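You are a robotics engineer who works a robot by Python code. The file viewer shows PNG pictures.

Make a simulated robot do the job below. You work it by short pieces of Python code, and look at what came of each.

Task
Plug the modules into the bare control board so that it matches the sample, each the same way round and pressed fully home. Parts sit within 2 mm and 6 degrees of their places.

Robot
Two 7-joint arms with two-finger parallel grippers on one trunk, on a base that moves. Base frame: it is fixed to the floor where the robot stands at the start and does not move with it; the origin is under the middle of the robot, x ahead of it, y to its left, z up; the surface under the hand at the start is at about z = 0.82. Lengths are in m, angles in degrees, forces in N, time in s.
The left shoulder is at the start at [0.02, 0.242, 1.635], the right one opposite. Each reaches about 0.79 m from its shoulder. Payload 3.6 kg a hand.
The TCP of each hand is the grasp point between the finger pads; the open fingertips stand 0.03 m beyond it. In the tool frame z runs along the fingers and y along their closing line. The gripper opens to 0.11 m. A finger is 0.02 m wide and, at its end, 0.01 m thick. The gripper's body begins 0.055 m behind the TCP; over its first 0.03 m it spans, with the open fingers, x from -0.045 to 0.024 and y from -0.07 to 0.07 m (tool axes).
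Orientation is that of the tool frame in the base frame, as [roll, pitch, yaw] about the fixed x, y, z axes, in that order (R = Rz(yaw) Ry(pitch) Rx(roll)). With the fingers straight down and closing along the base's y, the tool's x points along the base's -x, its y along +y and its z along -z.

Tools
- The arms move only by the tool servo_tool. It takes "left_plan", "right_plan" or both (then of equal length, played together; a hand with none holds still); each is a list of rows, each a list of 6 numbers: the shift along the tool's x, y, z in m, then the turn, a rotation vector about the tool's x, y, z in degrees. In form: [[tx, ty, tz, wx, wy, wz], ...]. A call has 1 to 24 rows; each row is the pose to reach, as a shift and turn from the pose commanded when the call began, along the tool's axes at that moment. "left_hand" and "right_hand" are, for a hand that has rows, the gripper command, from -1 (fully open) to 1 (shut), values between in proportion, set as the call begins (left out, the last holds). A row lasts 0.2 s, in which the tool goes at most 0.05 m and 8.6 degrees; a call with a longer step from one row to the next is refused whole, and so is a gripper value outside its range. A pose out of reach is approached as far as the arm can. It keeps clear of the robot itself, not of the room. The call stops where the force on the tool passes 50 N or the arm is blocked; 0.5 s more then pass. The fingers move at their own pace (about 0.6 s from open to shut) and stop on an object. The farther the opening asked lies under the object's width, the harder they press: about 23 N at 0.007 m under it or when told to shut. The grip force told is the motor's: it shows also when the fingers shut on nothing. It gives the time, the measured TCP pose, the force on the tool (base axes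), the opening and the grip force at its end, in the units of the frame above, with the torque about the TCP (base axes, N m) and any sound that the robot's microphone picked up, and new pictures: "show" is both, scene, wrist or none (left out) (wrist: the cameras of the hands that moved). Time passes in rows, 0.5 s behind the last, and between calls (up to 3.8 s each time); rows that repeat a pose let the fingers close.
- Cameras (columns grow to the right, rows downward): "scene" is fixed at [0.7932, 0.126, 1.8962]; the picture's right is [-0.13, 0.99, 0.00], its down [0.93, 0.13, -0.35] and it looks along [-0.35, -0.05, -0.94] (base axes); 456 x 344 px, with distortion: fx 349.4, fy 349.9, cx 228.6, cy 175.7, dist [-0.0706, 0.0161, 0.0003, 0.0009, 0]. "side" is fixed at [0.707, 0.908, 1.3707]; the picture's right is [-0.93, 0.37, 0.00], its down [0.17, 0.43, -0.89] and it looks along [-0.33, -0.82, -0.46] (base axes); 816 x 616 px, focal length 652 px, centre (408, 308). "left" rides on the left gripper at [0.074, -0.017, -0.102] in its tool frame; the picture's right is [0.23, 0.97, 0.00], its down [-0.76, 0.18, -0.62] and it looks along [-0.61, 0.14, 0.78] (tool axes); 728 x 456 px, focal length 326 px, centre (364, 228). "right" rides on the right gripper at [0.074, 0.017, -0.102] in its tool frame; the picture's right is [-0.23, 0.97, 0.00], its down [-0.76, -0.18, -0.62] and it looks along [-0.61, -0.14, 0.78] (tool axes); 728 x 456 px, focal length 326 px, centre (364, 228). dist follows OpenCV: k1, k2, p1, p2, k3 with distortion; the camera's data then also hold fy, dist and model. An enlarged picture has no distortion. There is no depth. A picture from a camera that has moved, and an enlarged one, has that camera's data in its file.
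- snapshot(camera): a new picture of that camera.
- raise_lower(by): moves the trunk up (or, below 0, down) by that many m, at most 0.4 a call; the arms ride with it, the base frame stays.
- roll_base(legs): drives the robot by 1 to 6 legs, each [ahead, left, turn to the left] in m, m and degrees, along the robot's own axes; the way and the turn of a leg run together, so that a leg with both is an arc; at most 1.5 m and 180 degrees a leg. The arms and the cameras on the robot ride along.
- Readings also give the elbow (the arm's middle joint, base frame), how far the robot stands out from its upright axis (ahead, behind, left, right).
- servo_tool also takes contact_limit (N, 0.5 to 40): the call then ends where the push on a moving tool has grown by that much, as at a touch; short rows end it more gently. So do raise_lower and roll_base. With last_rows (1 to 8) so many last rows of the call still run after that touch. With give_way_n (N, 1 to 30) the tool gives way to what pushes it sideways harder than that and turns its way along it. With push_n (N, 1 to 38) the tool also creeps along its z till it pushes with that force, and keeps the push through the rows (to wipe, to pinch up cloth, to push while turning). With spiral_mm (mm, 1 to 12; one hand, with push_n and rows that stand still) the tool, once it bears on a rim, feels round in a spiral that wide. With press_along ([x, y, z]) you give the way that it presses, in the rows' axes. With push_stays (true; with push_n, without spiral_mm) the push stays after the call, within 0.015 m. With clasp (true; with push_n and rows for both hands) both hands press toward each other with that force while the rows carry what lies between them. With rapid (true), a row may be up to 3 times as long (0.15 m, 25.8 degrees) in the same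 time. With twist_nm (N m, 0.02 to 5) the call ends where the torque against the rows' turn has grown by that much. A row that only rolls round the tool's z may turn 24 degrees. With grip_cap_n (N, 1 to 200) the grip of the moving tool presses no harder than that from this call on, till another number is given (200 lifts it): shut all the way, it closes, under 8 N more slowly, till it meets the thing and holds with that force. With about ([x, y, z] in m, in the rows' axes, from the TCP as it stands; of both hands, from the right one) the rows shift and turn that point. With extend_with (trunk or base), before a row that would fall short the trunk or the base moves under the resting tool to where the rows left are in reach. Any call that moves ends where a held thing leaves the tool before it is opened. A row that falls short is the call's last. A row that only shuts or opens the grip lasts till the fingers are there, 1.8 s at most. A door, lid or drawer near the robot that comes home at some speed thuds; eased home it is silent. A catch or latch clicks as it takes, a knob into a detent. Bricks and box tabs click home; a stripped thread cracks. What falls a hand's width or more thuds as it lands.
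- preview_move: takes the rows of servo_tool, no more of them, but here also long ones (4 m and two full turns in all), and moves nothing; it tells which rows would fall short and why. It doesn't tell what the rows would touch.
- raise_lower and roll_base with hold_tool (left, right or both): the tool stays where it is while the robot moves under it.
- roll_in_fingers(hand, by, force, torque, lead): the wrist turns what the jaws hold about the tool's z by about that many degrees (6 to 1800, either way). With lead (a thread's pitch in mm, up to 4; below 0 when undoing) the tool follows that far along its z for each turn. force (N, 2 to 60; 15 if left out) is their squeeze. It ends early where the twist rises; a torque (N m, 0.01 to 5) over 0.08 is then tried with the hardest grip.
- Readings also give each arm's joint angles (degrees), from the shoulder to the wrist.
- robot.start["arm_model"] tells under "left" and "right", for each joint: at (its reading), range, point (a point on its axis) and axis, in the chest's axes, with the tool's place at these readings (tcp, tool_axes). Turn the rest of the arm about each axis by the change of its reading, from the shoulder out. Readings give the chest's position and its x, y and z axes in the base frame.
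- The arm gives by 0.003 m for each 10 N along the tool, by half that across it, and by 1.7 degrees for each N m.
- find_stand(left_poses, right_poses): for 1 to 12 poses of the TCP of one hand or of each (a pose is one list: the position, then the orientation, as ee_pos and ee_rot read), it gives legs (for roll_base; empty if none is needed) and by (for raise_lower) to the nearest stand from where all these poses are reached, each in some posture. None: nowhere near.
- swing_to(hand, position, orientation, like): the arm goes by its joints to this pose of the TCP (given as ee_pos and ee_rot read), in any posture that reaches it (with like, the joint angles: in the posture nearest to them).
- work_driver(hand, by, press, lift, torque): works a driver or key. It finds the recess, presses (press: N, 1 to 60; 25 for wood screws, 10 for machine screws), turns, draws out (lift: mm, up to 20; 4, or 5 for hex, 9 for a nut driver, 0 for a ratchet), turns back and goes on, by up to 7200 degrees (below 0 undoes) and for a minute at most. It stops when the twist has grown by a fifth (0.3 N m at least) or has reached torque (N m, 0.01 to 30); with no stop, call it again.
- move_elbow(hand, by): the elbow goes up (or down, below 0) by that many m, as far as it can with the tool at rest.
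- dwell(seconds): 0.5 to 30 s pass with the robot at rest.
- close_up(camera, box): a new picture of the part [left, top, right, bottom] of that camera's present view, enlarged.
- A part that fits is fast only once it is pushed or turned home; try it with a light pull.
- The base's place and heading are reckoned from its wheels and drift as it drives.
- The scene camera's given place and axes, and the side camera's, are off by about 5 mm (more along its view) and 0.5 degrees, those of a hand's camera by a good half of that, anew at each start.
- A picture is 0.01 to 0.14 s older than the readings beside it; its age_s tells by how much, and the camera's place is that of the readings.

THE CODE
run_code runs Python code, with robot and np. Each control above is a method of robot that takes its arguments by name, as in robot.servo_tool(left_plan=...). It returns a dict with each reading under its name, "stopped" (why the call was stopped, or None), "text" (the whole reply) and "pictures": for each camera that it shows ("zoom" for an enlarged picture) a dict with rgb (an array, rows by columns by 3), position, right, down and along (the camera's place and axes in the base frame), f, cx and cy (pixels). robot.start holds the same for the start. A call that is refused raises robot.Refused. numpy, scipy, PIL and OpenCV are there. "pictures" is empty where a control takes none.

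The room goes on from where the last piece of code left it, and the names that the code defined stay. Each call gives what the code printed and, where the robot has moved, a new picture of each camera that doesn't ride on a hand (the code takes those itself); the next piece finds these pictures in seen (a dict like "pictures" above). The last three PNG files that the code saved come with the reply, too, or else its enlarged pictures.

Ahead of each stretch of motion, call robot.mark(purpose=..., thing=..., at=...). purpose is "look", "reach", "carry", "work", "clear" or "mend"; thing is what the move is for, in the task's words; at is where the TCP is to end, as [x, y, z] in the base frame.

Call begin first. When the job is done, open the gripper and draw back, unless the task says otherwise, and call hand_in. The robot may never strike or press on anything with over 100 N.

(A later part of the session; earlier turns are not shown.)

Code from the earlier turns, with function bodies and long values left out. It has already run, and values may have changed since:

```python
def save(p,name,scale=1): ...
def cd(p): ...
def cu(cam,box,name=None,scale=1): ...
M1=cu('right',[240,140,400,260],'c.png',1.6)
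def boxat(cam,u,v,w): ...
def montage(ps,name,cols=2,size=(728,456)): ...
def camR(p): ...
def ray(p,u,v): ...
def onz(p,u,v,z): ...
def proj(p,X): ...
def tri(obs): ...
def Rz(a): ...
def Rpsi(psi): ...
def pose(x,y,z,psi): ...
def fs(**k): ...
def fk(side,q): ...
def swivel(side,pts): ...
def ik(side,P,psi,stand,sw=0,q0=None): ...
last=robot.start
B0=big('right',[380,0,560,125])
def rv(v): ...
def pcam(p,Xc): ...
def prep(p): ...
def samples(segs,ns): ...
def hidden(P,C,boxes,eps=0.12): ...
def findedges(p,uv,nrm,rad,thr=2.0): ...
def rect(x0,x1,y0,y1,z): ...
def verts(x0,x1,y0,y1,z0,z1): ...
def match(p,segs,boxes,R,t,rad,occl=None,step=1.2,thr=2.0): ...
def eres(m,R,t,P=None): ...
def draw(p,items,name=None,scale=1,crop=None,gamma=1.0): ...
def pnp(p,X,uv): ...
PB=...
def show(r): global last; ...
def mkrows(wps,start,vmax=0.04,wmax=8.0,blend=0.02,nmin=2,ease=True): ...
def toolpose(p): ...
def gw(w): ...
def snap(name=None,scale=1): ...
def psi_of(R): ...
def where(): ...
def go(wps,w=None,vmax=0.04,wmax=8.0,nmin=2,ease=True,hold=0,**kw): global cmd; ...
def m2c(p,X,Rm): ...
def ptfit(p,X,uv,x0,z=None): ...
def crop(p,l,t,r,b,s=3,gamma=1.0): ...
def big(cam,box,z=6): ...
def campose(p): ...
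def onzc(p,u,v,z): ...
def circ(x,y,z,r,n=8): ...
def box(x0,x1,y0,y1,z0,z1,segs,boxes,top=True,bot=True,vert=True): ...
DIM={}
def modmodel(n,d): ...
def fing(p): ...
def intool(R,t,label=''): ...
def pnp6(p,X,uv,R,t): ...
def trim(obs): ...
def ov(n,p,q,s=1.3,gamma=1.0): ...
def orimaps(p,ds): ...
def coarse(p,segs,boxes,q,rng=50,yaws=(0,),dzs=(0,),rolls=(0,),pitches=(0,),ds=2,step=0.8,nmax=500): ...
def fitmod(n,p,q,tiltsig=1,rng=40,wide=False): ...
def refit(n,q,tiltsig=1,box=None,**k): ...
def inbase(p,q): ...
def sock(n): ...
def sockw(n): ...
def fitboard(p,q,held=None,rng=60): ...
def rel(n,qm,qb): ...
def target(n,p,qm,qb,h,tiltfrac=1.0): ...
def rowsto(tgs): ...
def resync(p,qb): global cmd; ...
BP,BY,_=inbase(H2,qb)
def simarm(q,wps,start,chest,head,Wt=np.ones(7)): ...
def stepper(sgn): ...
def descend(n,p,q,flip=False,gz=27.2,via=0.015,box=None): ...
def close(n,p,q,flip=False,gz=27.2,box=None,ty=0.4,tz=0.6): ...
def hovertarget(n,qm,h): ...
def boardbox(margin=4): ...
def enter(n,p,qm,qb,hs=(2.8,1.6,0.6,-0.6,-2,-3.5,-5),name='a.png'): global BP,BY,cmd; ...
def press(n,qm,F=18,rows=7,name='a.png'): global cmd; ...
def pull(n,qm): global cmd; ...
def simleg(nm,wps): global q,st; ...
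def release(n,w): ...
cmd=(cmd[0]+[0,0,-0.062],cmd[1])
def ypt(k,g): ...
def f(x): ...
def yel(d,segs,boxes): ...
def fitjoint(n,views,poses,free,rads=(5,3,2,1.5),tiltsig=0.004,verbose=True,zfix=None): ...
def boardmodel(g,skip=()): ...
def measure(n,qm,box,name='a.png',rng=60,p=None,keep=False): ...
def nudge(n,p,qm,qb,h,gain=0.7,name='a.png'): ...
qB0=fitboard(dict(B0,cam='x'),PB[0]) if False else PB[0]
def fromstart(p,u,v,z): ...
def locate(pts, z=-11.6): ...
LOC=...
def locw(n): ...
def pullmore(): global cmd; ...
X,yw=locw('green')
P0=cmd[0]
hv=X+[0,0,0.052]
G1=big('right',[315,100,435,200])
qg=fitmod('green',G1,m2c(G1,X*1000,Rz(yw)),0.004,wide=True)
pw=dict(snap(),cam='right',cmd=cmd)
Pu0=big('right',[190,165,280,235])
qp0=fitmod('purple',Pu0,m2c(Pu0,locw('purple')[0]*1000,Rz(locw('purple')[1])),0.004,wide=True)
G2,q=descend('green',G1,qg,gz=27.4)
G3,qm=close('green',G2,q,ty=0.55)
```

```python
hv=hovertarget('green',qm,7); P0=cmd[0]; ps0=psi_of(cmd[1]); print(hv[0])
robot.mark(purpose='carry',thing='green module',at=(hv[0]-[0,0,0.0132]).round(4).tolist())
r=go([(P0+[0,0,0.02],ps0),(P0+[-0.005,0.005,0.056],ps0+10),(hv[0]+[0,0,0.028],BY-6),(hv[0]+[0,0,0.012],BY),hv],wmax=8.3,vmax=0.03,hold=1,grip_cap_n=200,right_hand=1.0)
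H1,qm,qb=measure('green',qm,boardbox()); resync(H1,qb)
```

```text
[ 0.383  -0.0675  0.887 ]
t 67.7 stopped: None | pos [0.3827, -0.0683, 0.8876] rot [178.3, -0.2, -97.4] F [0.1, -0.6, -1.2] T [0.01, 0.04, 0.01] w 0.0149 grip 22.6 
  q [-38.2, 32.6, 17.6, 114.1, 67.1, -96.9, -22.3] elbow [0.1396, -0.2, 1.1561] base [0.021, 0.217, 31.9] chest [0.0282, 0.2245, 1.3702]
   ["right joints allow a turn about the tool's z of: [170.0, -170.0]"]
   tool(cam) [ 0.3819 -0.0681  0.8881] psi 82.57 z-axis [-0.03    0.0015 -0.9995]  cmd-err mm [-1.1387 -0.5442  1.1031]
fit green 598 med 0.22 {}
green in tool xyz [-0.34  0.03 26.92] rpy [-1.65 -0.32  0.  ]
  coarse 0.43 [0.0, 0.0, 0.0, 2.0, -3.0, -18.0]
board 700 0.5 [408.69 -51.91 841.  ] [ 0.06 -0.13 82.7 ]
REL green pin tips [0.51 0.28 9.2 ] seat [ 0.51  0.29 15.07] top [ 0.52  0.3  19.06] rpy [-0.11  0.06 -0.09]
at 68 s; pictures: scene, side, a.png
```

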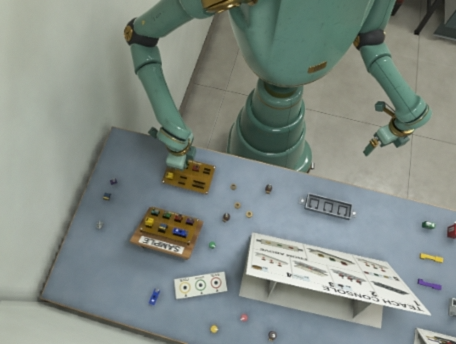

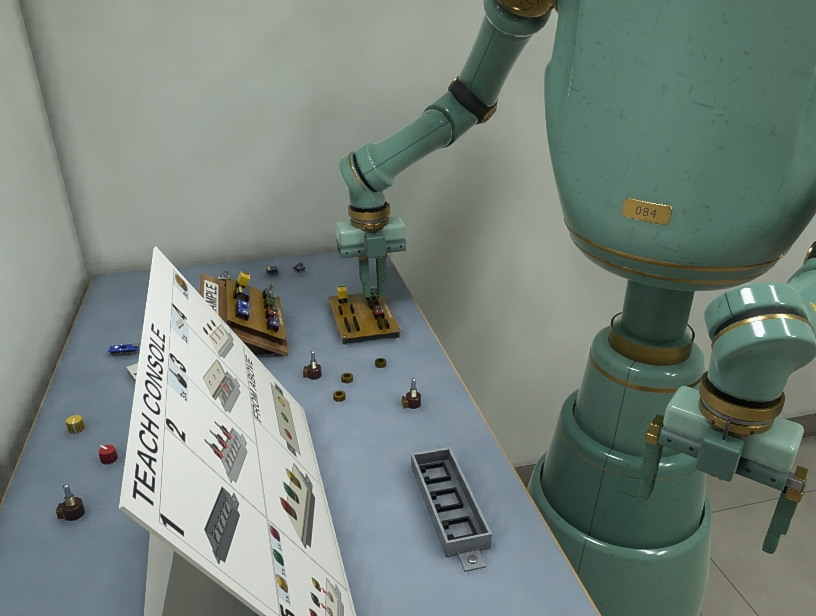

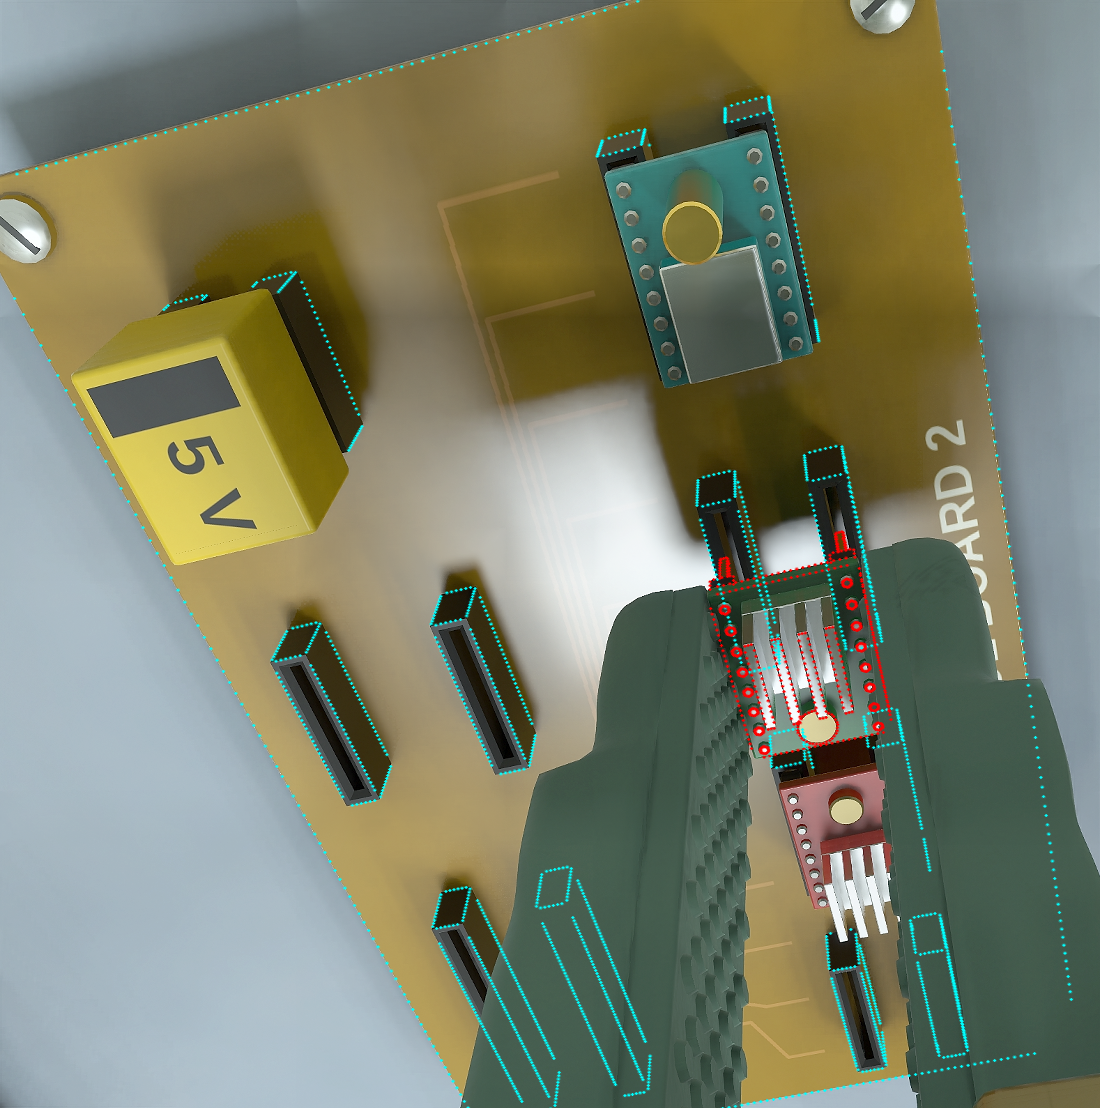

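```python
def finish(n,p,qm,qb,F=18):
    tip=rel(n,qm,qb)[2]
    if max(abs(tip[0]),abs(tip[1]))>1.3:
        p,qm,qb=nudge(n,p,qm,qb,1.3,gain=0.8); tip=rel(n,qm,qb)[2]
        if max(abs(tip[0]),abs(tip[1]))>1.3: return p,qm,qb
    p,qm,qb=enter(n,p,qm,qb,hs=(max(tip[2]-1.2,0.9),0,-1.5,-3,-4.5))
    tip=rel(n,qm,qb)[2]
    if abs(tip[0])<0.65 and abs(tip[1])<0.5 and tip[2]<-0.6: p,qm,qb=press(n,qm,F)
    return p,qm,qb
H2,qm,qb=nudge('green',H1,qm,qb,3.0)
H3,qm,qb=finish('green',H2,qm,qb)
```

```text
t 68.4 stopped: None | pos [0.3831, -0.0675, 0.8796] rot [178.3, -0.2, -97.4] F [0.1, 0.1, -0.2] T [-0.01, 0.01, -0.02] w 0.0149 grip 22.7 
  q [-37.5, 32.3, 16.8, 112.7, 66.1, -95.8, -23.3] elbow [0.1426, -0.1942, 1.1539] base [0.021, 0.217, 31.9] chest [0.0282, 0.2247, 1.3702]
   ["right joints allow a turn about the tool's z of: [160.0, -170.0]"]
   tool(cam) [ 0.3824 -0.0673  0.8809] psi 82.6 z-axis [-0.0298  0.0022 -0.9996]  cmd-err mm [-0.5113  0.087  -1.9483]
fit green 606 med 0.24 {}
green in tool xyz [-0.35  0.03 26.94] rpy [-1.66 -0.35  0.01]
  coarse 0.45 [0.0, 0.0, 0.0, -2.0, 0.0, 0.0]
board 657 0.5 [408.08 -51.85 844.11] [ 0.09 -0.16 82.77]
REL green pin tips [ 0.73 -0.2   1.98] seat [ 0.73 -0.19  7.85] top [ 0.73 -0.18 11.84] rpy [-0.08  0.02 -0.09]
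REL green pin tips [ 0.73 -0.2   1.98] seat [ 0.73 -0.19  7.85] top [ 0.73 -0.18 11.84] rpy [-0.08  0.02 -0.09]
t 69.8 stopped: stopped in row 4 (right hand): the force on the tool changed by as much as was asked; the commanded pose now lies on the row's line, as far along as the tool got | pos [0.3826, -0.0681, 0.8769] rot [178.3, -0.2, -97.4] F [-0.4, 0.1, 0.1] T [-0.02, 0.02, -0.03] w 0.0149 grip 23.8 
  q [-37.4, 32.2, 16.6, 112.0, 65.6, -95.1, -23.9] elbow [0.1405, -0.1947, 1.1509] base [0.021, 0.217, 31.9] chest [0.028, 0.2247, 1.3702]
   ["right joints allow a turn about the tool's z of: [160.0, -170.0]", "stopped in row 4 (right hand): the force on the tool changed by as much as was asked; the commanded pose now lies on the row's line, as far along as the tool got"]
fit green 599 med 0.25 {}
green in tool xyz [-0.36  0.02 27.  ] rpy [-1.74 -0.22  0.05]
  coarse 0.51 [0.0, 0.0, 0.0, 0.0, 3.0, 3.0]
board 609 0.5 [408.4  -51.04 843.14] [ 0.18 -0.18 82.89]
REL green pin tips [-0.26 -0.08 -1.42] seat [-0.25 -0.06  4.45] top [-0.24 -0.05  8.44] rpy [-0.16  0.14 -0.07]
REL green pin tips [-0.26 -0.08 -1.42] seat [-0.25 -0.06  4.45] top [-0.24 -0.05  8.44] rpy [-0.16  0.14 -0.07]
t 71.3 stopped: None | pos [0.3845, -0.0691, 0.8713] rot [178.8, -0.2, -97.4] F [-0.9, -0.8, 19.4] T [0.02, 0.03, -0.02] w 0.0149 grip 23.1 
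  q [-37.0, 31.8, 16.0, 110.9, 64.4, -93.7, -24.8] elbow [0.1383, -0.1927, 1.1467] base [0.021, 0.217, 31.9] chest [0.0255, 0.2247, 1.3693]
   ["right joints allow a turn about the tool's z of: [160.0, -170.0]", 'heard: snap']
fit green 539 med 0.24 {}
green in tool xyz [-0.38  0.02 27.  ] rpy [-1.68 -0.4   0.01]
  coarse 0.46 [0.0, 0.0, 0.0, 0.0, 0.0, -6.0]
board 538 0.32 [408.44 -51.53 842.63] [ 0.49 -0.19 82.81]
REL green pin tips [-0.09 -0.12 -6.66] seat [-0.09 -0.08 -0.79] top [-0.09 -0.05  3.2 ] rpy [-0.42 -0.02 -0.04]
at 71 s; pictures: scene, side, a.png
```

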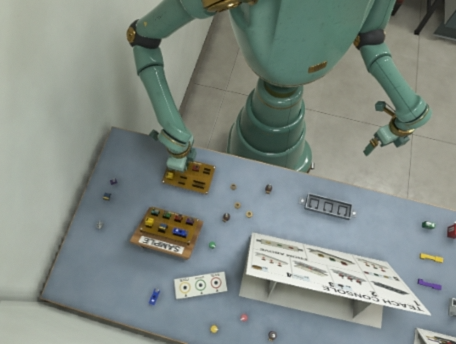

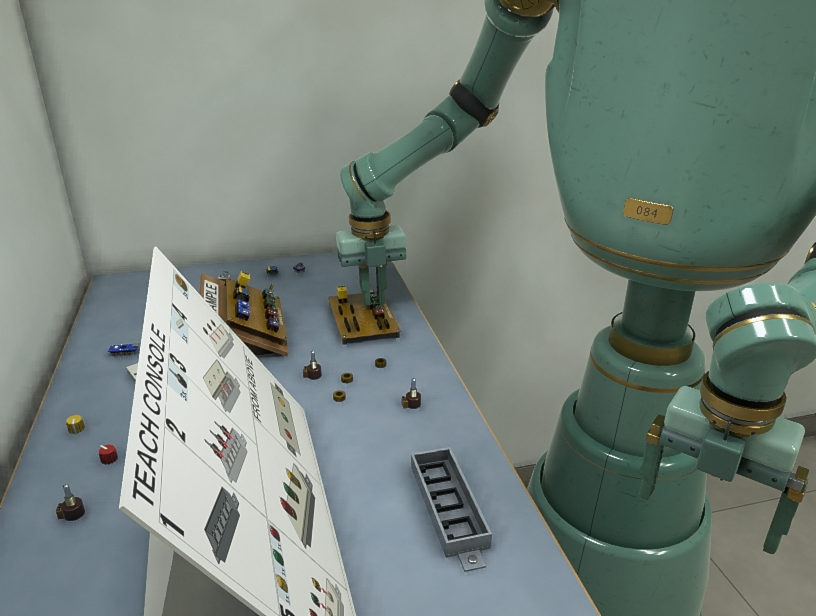

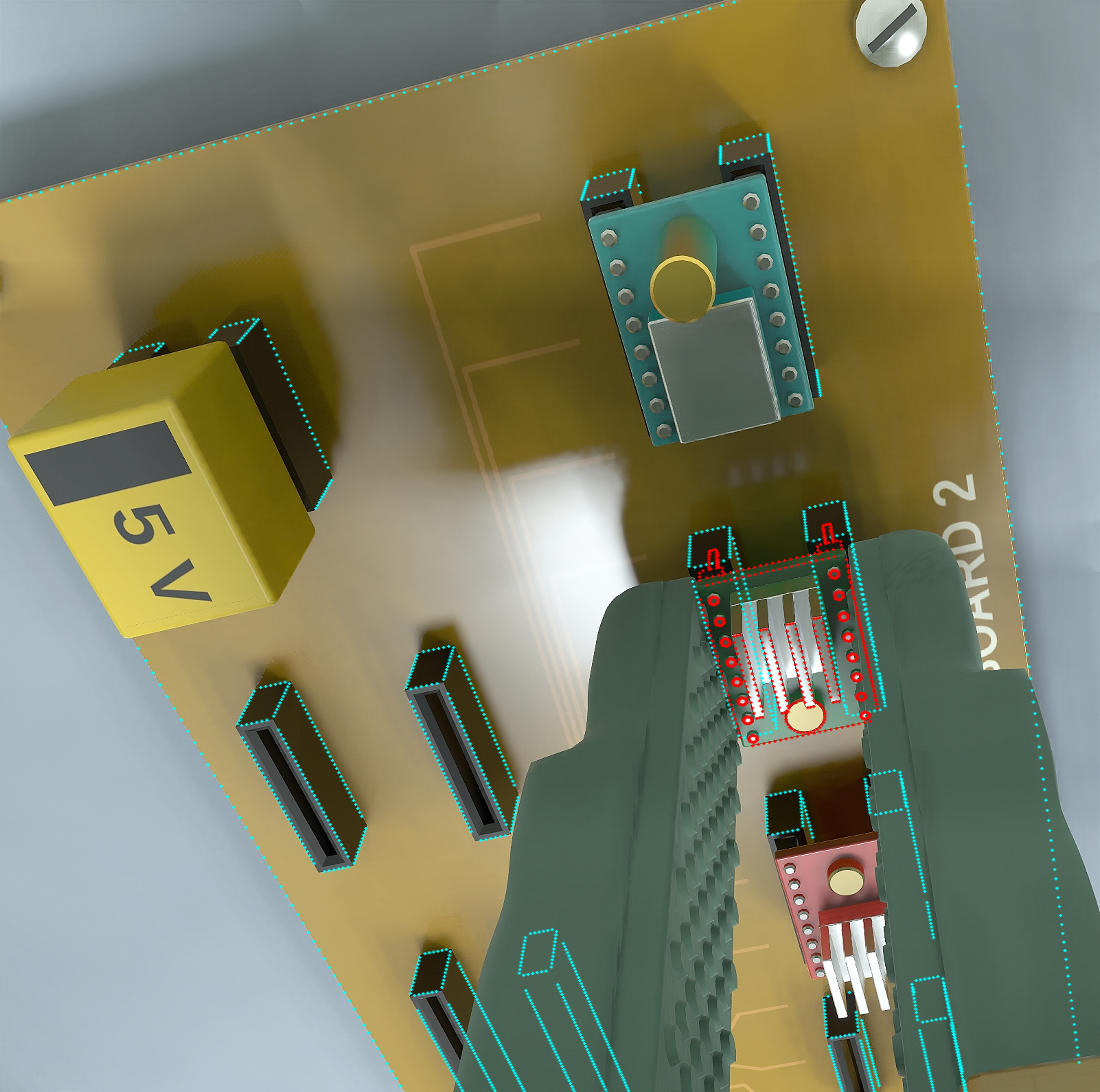

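```python
def pull(n,qm,k=3050):
    global cmd
    Fz=last['right_contact_force'][2]; d=(Fz+4)/k; z0=last['right_ee_pos'][2]
    r=show(robot.servo_tool(right_plan=[[0,0,-d*k,0,0,0] for k in(0.45,0.8,1)]))
    p,qm,qb=measure(n,qm,boardbox(),None); resync(p,qb); cmd=(cmd[0]+[0,0,-r['right_contact_force'][2]/3700],cmd[1])
    if r['right_contact_force'][2]>-1.5 and r['right_ee_pos'][2]-z0<0.0006: return pullmore()
    return r['right_contact_force'][2]<=-1.5 and r['right_ee_pos'][2]-z0<0.0008
assert pull('green',qm)
release('green',0.028)
Xp,yp,_=inbase(Pu0,qp0); X=Xp/1000; yw=yp-180
robot.mark(purpose='reach',thing='purple module',at=(X+[0,0,0.0272]).round(4).tolist())
P0=cmd[0]; hv=X+[0,0,0.052]
r=go([(P0+[0,0,0.033],82.6),(P0+[0.005,-0.012,0.043],68),(hv+[-0.008,0.02,0.028],yw+5),(hv,yw)],wmax=8.3,hold=1)
U1=big('right',[315,100,435,200]); qu=fitmod('purple',U1,m2c(U1,Xp,Rz(yp)),0.004,wide=True)
montage([ov('purple',U1,qu),snap()],'a.png',size=(936,780))
```

```text
t 72.1 stopped: None | pos [0.3846, -0.069, 0.8714] rot [178.5, -0.3, -97.4] F [1.7, -0.6, -2.6] T [-0.05, -0.07, -0.01] w 0.0149 grip 22.7 
  q [-37.1, 31.9, 15.9, 111.3, 64.5, -94.1, -24.2] elbow [0.1383, -0.1927, 1.1467] base [0.021, 0.217, 31.9] chest [0.0288, 0.2225, 1.37]
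   ["right joints allow a turn about the tool's z of: [160.0, -170.0]"]
fit green 520 med 0.23 {}
green in tool xyz [-0.4   0.01 27.02] rpy [-1.65 -0.44 -0.  ]
  coarse 0.49 [0.0, 0.0, 0.0, 0.0, 0.0, -3.0]
board 559 0.51 [408.51 -51.36 843.07] [ 0.39 -0.36 82.89]
REL green pin tips [-0.05 -0.03 -6.54] seat [-0.04 -0.   -0.67] top [-0.03  0.02  3.32] rpy [-0.29  0.11 -0.13]
t 72.7 stopped: None | pos [0.3823, -0.0692, 0.8733] rot [178.2, -0.2, -97.4] F [-0.2, 0.2, 0.2] T [0.02, 0.0, 0.0] w 0.028 grip 0.1 
  q [-37.3, 32.1, 16.0, 111.3, 65.1, -94.2, -24.3] elbow [0.143, -0.1934, 1.1486] base [0.0209, 0.2171, 31.9] chest [0.0282, 0.2232, 1.3701]
   ["right joints allow a turn about the tool's z of: [160.0, -170.0]"]
t 77.5 stopped: None | pos [0.4635, -0.2949, 0.8814] rot [-179.9, -0.3, 117.9] F [0.7, 0.9, 0.1] T [0.01, -0.03, 0.0] w 0.028 grip 0.0 
  q [-23.1, 36.1, 46.6, 68.6, 72.4, -96.1, 72.1] elbow [0.2067, -0.1859, 1.1426] base [0.021, 0.217, 31.9] chest [0.0284, 0.2231, 1.3698]
   ["right joints allow a turn about the tool's z of: [180.0, -240.0]"]
   tool(cam) [ 0.4642 -0.2966  0.8818] psi -62.12 z-axis [-0.0032  0.003  -1.    ]  cmd-err mm [-0.4558 -4.1447 -1.5889]
  coarse 0.36 [0.0, 0.0, 0.0, 0.0, 24.0, -12.0]
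  coarse 0.37 [0.0, 0.0, 0.0, -3.0, 0.0, -2.0]
fit purple 780 med 0.31 {}
purple in tool xyz [ 1.    2.23 51.27] rpy [   0.      0.35 -179.8 ]
at 78 s; pictures: scene, side, a.png
```

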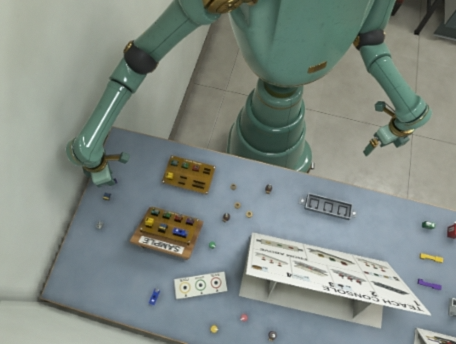

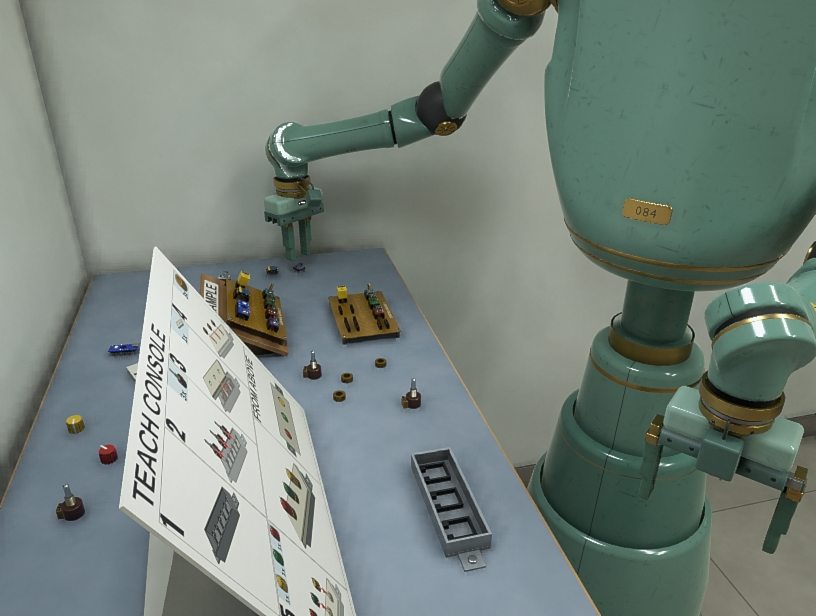

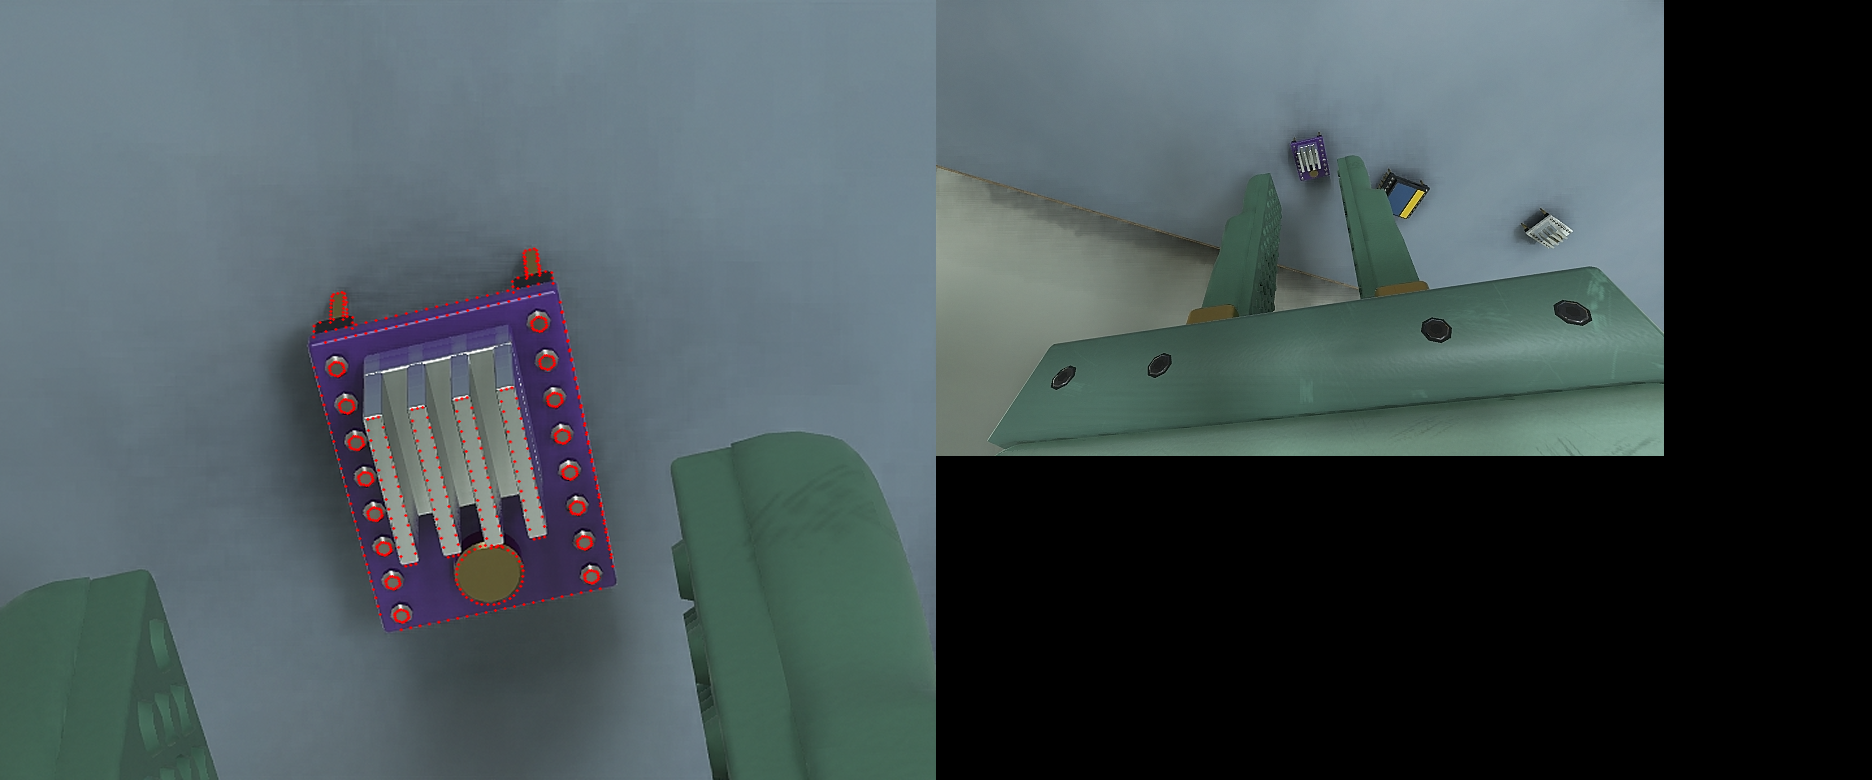

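```python
D0=big('right',[425,155,515,230])
U2,q=descend('purple',U1,qu,flip=True,gz=27.4)
U3,qm=close('purple',U2,q,flip=True,ty=0.55)
```

```text
t 78.6 stopped: None | pos [0.4653, -0.291, 0.8589] rot [-179.9, -0.3, 117.9] F [0.0, 0.3, 0.1] T [-0.04, 0.04, -0.01] w 0.028 grip 0.1 
  q [-20.3, 35.8, 44.1, 63.9, 69.4, -91.4, 69.0] elbow [0.2146, -0.1777, 1.1383] base [0.021, 0.217, 31.9] chest [0.0284, 0.2231, 1.3698]
   ["right joints allow a turn about the tool's z of: [180.0, -240.0]"]
   tool(cam) [ 0.4649 -0.2917  0.8584] psi -62.09 z-axis [-0.0035  0.0015 -1.    ]  cmd-err mm [-1.3519 -1.2102 -1.1244]
  coarse 0.35 [0.0, 0.0, 0.0, 3.0, -12.0, 22.0]
fit purple 869 med 0.41 {}
purple in tool xyz [-2.04 -1.25 27.96] rpy [  -0.11    0.25 -179.92]
err [-2.0423 -1.2521  0.7573]
t 79.4 stopped: None | pos [0.4646, -0.2947, 0.8584] rot [-179.9, -0.4, 118.5] F [0.4, 0.5, -0.3] T [0.01, 0.02, -0.02] w 0.028 grip 0.0 
  q [-20.3, 36.1, 44.3, 63.1, 69.5, -91.1, 67.8] elbow [0.2161, -0.1793, 1.1423] base [0.021, 0.217, 31.9] chest [0.0284, 0.2231, 1.3698]
   ["right joints allow a turn about the tool's z of: [180.0, -240.0]"]
   tool(cam) [ 0.4659 -0.2949  0.8595] psi -61.6 z-axis [-0.0051  0.0013 -1.    ]  cmd-err mm [-0.1332 -2.0726  0.7202]
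  coarse 0.38 [0.0, 0.0, 0.0, 0.0, 2.0, -20.0]
fit purple 886 med 0.39 {}
purple in tool xyz [ 1.01  0.36 28.08] rpy [ -0.16   0.37 179.59]
t 80.8 stopped: None | pos [0.4661, -0.2948, 0.8585] rot [-179.8, -0.4, 118.5] F [0.3, 0.9, -0.7] T [-0.02, 0.0, 0.02] w 0.0154 grip 4.5 
  q [-20.1, 36.3, 44.1, 62.8, 69.5, -91.1, 67.7] elbow [0.2172, -0.1797, 1.1408] base [0.021, 0.217, 31.9] chest [0.0284, 0.2231, 1.3698]
   ["right joints allow a turn about the tool's z of: [180.0, -240.0]"]
  coarse 0.38 [2.0, 0.0, 0.0, 0.0, -4.0, 0.0]
fit purple 660 med 0.31 {}
purple in tool xyz [ 1.18  0.03 27.98] rpy [   0.89    0.16 -179.89]
at 81 s; pictures: scene, side, a.png
```

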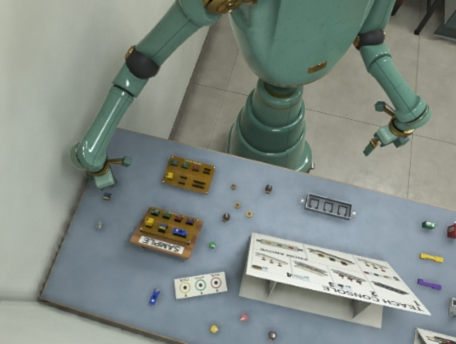

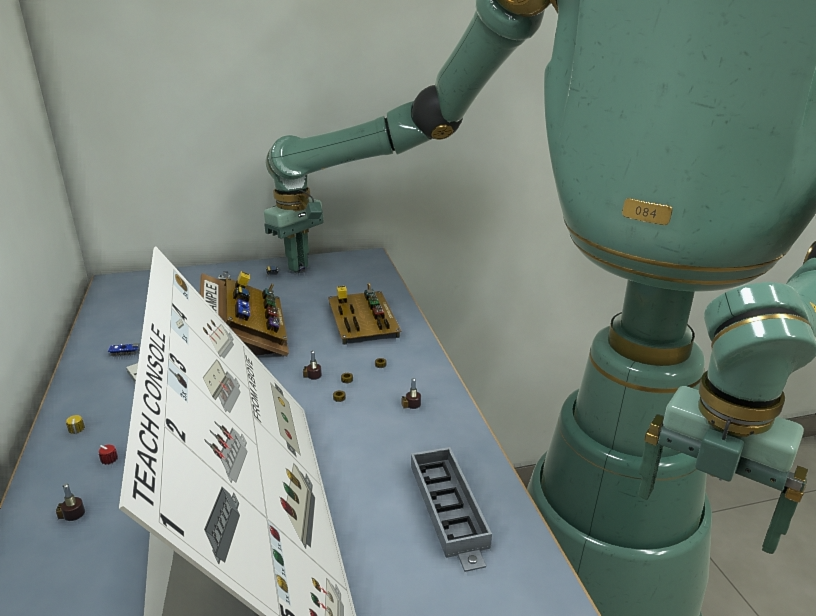

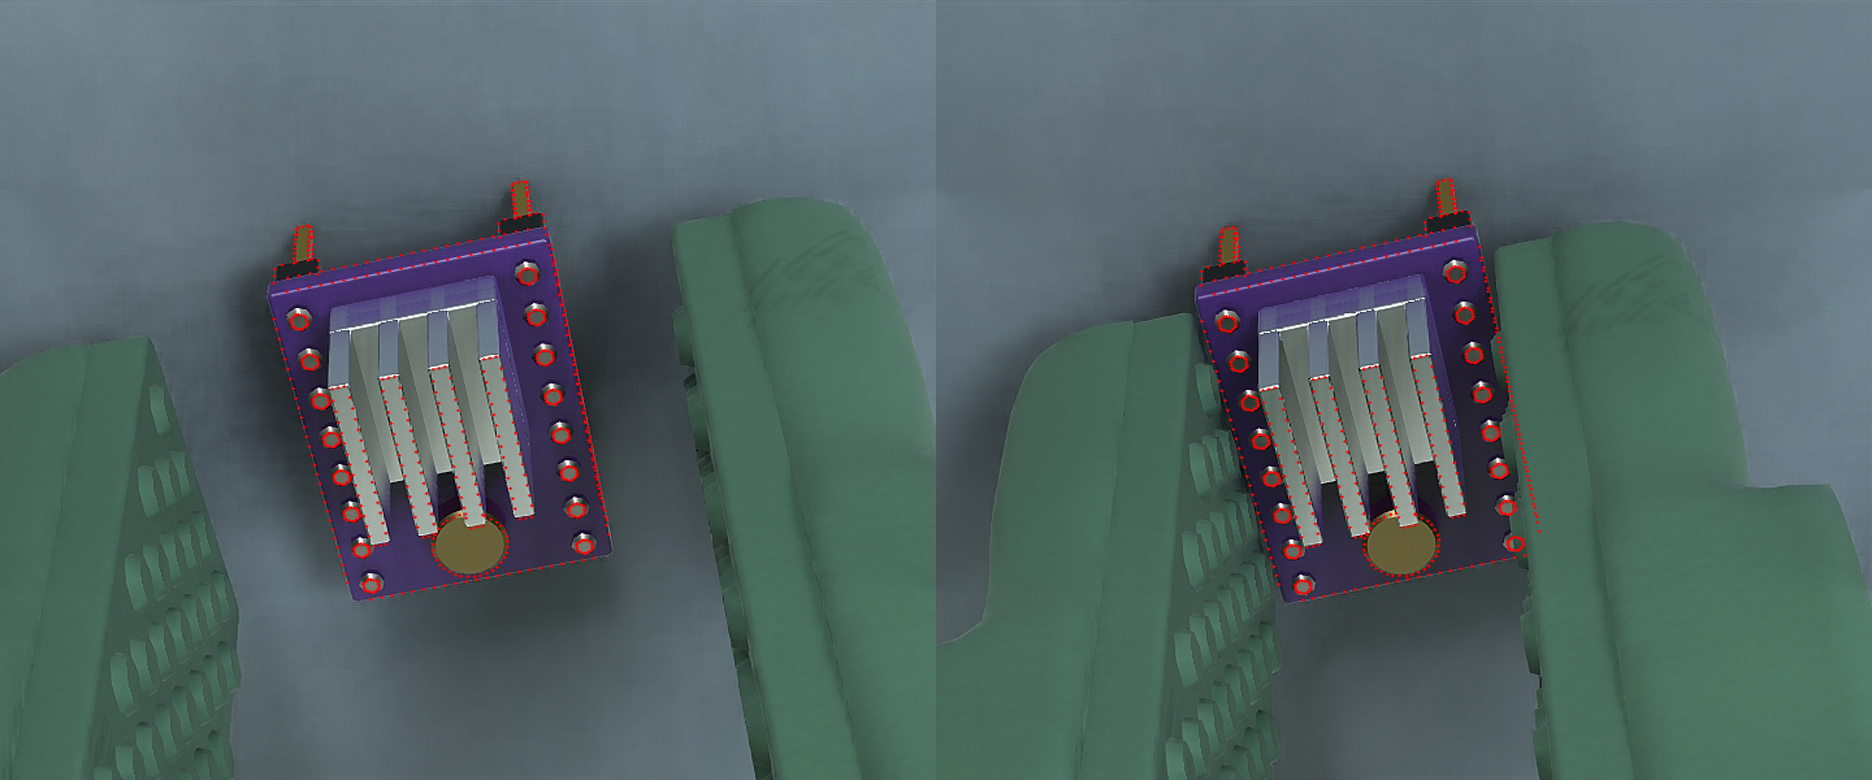

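```python
hv=hovertarget('purple',qm,7); P0=cmd[0]; ps0=psi_of(cmd[1]); print(hv[0],psi_of(hv[1]))
robot.mark(purpose='carry',thing='purple module',at=(hv[0]-[0,0,0.0132]).round(4).tolist())
r=go([(P0+[0,0,0.025],ps0),(P0+[-0.005,0.025,0.057],ps0-3),(hv[0]+[0.005,-0.02,0.029],BY-180+2),(hv[0]+[0,0,0.014],BY-180),hv],vmax=0.032,hold=1,grip_cap_n=200,right_hand=1.0)
H1,qm,qb=measure('purple',qm,boardbox())
```

```text
[0.3909 0.005  0.8879] -97.34279888922023
t 84.3 stopped: None | pos [0.3886, 0.0025, 0.8852] rot [179.4, -0.1, 82.8] F [0.4, -0.3, -0.3] T [0.03, -0.01, 0.01] w 0.0148 grip 22.3 
  q [-22.8, 5.5, 22.8, 116.9, 52.9, -116.4, 150.2] elbow [0.104, -0.0611, 1.0775] base [0.021, 0.217, 31.9] chest [0.0283, 0.2232, 1.3697]
   ["right joints allow a turn about the tool's z of: [30.0, -360.0]"]
   tool(cam) [0.3879 0.0023 0.8855] psi -97.25 z-axis [ 0.0106 -0.0001 -0.9999]  cmd-err mm [-3.0692 -2.7143 -2.4133]
fit purple 609 med 0.25 {}
purple in tool xyz [ 1.21  0.02 27.96] rpy [   0.97    0.33 -179.98]
  coarse 0.49 [-1.0, 0.0, 0.0, -2.0, 36.0, -12.0]
board 706 0.42 [411.18 -50.21 844.57] [-0.3   0.23 82.51]
REL purple pin tips [-1.62  2.78  5.92] seat [-1.62  2.74 11.79] top [-1.63  2.72 15.78] rpy [ 0.38 -0.06  0.17]
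at 84 s; pictures: scene, side, a.png
```

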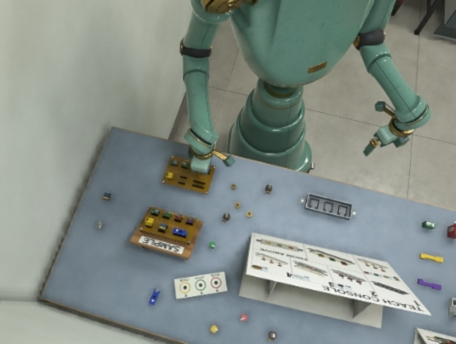

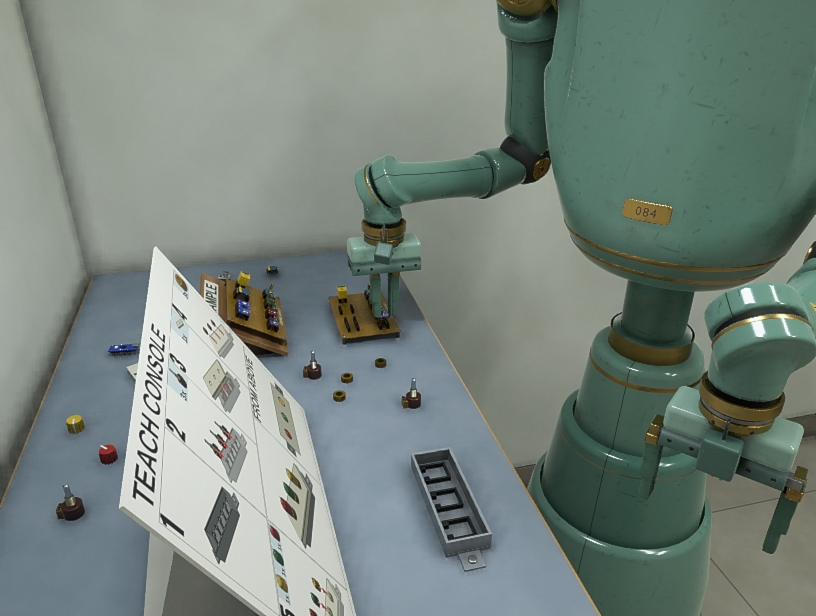

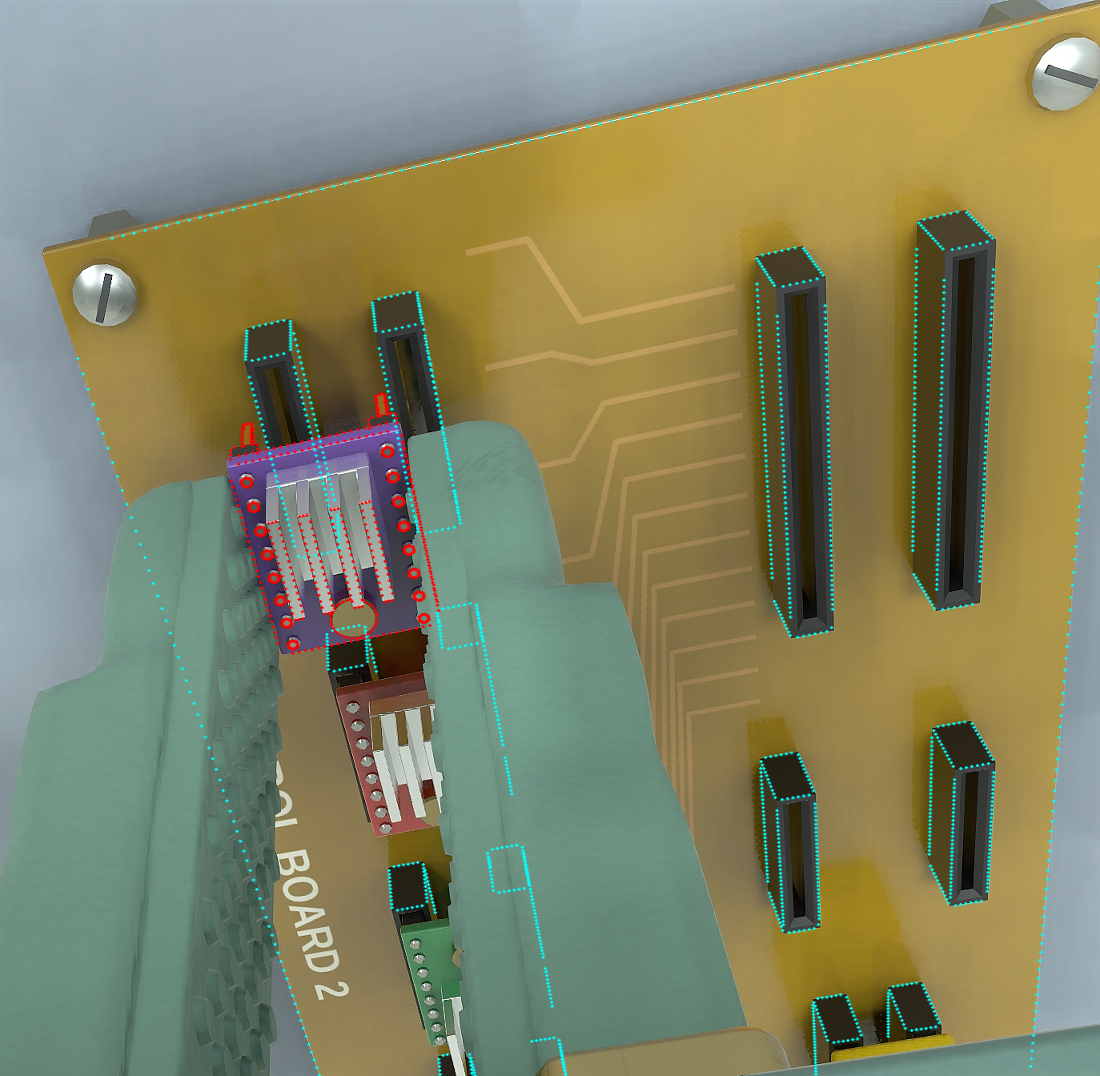

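```python
BP,BY,_=inbase(H1,qb)
H2,qm,qb=nudge('purple',H1,qm,qb,2.3,gain=0.75)
H3,qm,qb=finish('purple',H2,qm,qb)
```

```text
t 85.1 stopped: None | pos [0.3919, 0.0038, 0.8821] rot [178.8, -0.3, 82.8] F [0.1, 0.3, 0.3] T [0.0, 0.0, 0.02] w 0.0148 grip 23.2 
  q [-22.4, 5.7, 22.5, 116.1, 52.1, -115.1, 149.6] elbow [0.1051, -0.0609, 1.0768] base [0.021, 0.217, 31.9] chest [0.0284, 0.2232, 1.3697]
   ["right joints allow a turn about the tool's z of: [30.0, -360.0]"]
   tool(cam) [0.3927 0.0037 0.8832] psi -97.27 z-axis [ 0.0194  0.002  -0.9998]  cmd-err mm [-0.35   -2.3622 -1.1655]
fit purple 605 med 0.26 {}
purple in tool xyz [ 1.28  0.05 27.83] rpy [   0.88    0.33 -179.99]
  coarse 0.48 [0.0, 0.0, 0.0, 2.0, -27.0, 6.0]
board 637 0.43 [408.97 -50.55 843.75] [-0.14  0.41 82.4 ]
REL purple pin tips [ 0.23 -1.37  3.35] seat [ 0.21 -1.35  9.22] top [ 0.2  -1.34 13.21] rpy [-0.15 -0.19  0.14]
REL purple pin tips [ 0.23 -1.37  3.35] seat [ 0.21 -1.35  9.22] top [ 0.2  -1.34 13.21] rpy [-0.15 -0.19  0.14]
t 85.8 stopped: None | pos [0.3906, 0.0034, 0.8811] rot [178.9, -0.3, 82.3] F [0.3, -0.2, 0.0] T [0.03, 0.02, -0.01] w 0.0148 grip 23.1 
  q [-22.5, 5.5, 22.5, 115.9, 51.7, -114.6, 149.7] elbow [0.1028, -0.0593, 1.0763] base [0.021, 0.217, 31.9] chest [0.0283, 0.2233, 1.3697]
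   ["right joints allow a turn about the tool's z of: [30.0, -360.0]"]
   tool(cam) [0.3913 0.0043 0.8812] psi -97.73 z-axis [ 0.0192  0.0017 -0.9998]  cmd-err mm [-2.9286 -2.0575 -1.9205]
fit purple 592 med 0.27 {}
purple in tool xyz [ 1.42  0.08 27.58] rpy [  0.84   0.17 179.99]
  coarse 0.49 [0.0, 0.0, 0.0, 0.0, 0.0, -6.0]
board 635 0.39 [411.47 -50.04 844.13] [-0.    0.61 82.79]
REL purple pin tips [ 0.15 -0.41  2.13] seat [ 0.11 -0.39  7.99] top [ 0.08 -0.38 11.99] rpy [-0.21 -0.4  -0.39]
REL purple pin tips [ 0.15 -0.41  2.13] seat [ 0.11 -0.39  7.99] top [ 0.08 -0.38 11.99] rpy [-0.21 -0.4  -0.39]
t 87.2 stopped: stopped in row 4 (right hand): the force on the tool changed by as much as was asked; the commanded pose now lies on the row's line, as far along as the tool got | pos [0.3909, 0.0036, 0.8784] rot [179.3, 0.3, 82.8] F [0.0, 0.3, 0.3] T [0.06, 0.02, 0.0] w 0.0148 grip 22.6 
  q [-22.1, 5.6, 22.1, 115.2, 51.1, -114.9, 149.6] elbow [0.1089, -0.0628, 1.0758] base [0.021, 0.217, 31.9] chest [0.0283, 0.2233, 1.3697]
   ["right joints allow a turn about the tool's z of: [30.0, -360.0]", "stopped in row 4 (right hand): the force on the tool changed by as much as was asked; the commanded pose now lies on the row's line, as far along as the tool got"]
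fit purple 584 med 0.27 {}
purple in tool xyz [ 1.3   0.04 27.8 ] rpy [  0.94   0.28 179.99]
  coarse 0.54 [0.0, 0.0, 0.0, 0.0, -3.0, -3.0]
board 610 0.39 [411.01 -50.5  843.83] [-0.19  0.36 82.7 ]
REL purple pin tips [ 0.11  0.02 -0.93] seat [ 0.15 -0.01  4.94] top [ 0.17 -0.03  8.93] rpy [0.29 0.36 0.1 ]
REL purple pin tips [ 0.11  0.02 -0.93] seat [ 0.15 -0.01  4.94] top [ 0.17 -0.03  8.93] rpy [0.29 0.36 0.1 ]
t 88.8 stopped: None | pos [0.3902, 0.005, 0.8711] rot [179.1, 0.4, 82.8] F [-1.9, -1.4, 17.1] T [-0.04, 0.06, 0.0] w 0.0149 grip 23.6 
  q [-22.1, 5.7, 21.7, 113.8, 49.9, -112.8, 148.5] elbow [0.1089, -0.0628, 1.0758] base [0.021, 0.217, 31.9] chest [0.027, 0.2246, 1.3684]
   ["right joints allow a turn about the tool's z of: [30.0, -360.0]", 'heard: snap']
fit purple 385 med 0.35 {}
purple in tool xyz [ 1.65  0.11 27.06] rpy [  0.35   0.07 179.79]
  coarse 0.51 [0.0, 0.0, 0.0, 0.0, -6.0, -9.0]
board 548 0.35 [411.11 -50.31 843.32] [-0.    0.27 82.67]
REL purple pin tips [ 0.62 -0.17 -6.41] seat [ 0.65 -0.12 -0.54] top [ 0.67 -0.09  3.45] rpy [-0.49  0.24 -0.08]
at 89 s; pictures: scene, side, a.png
```

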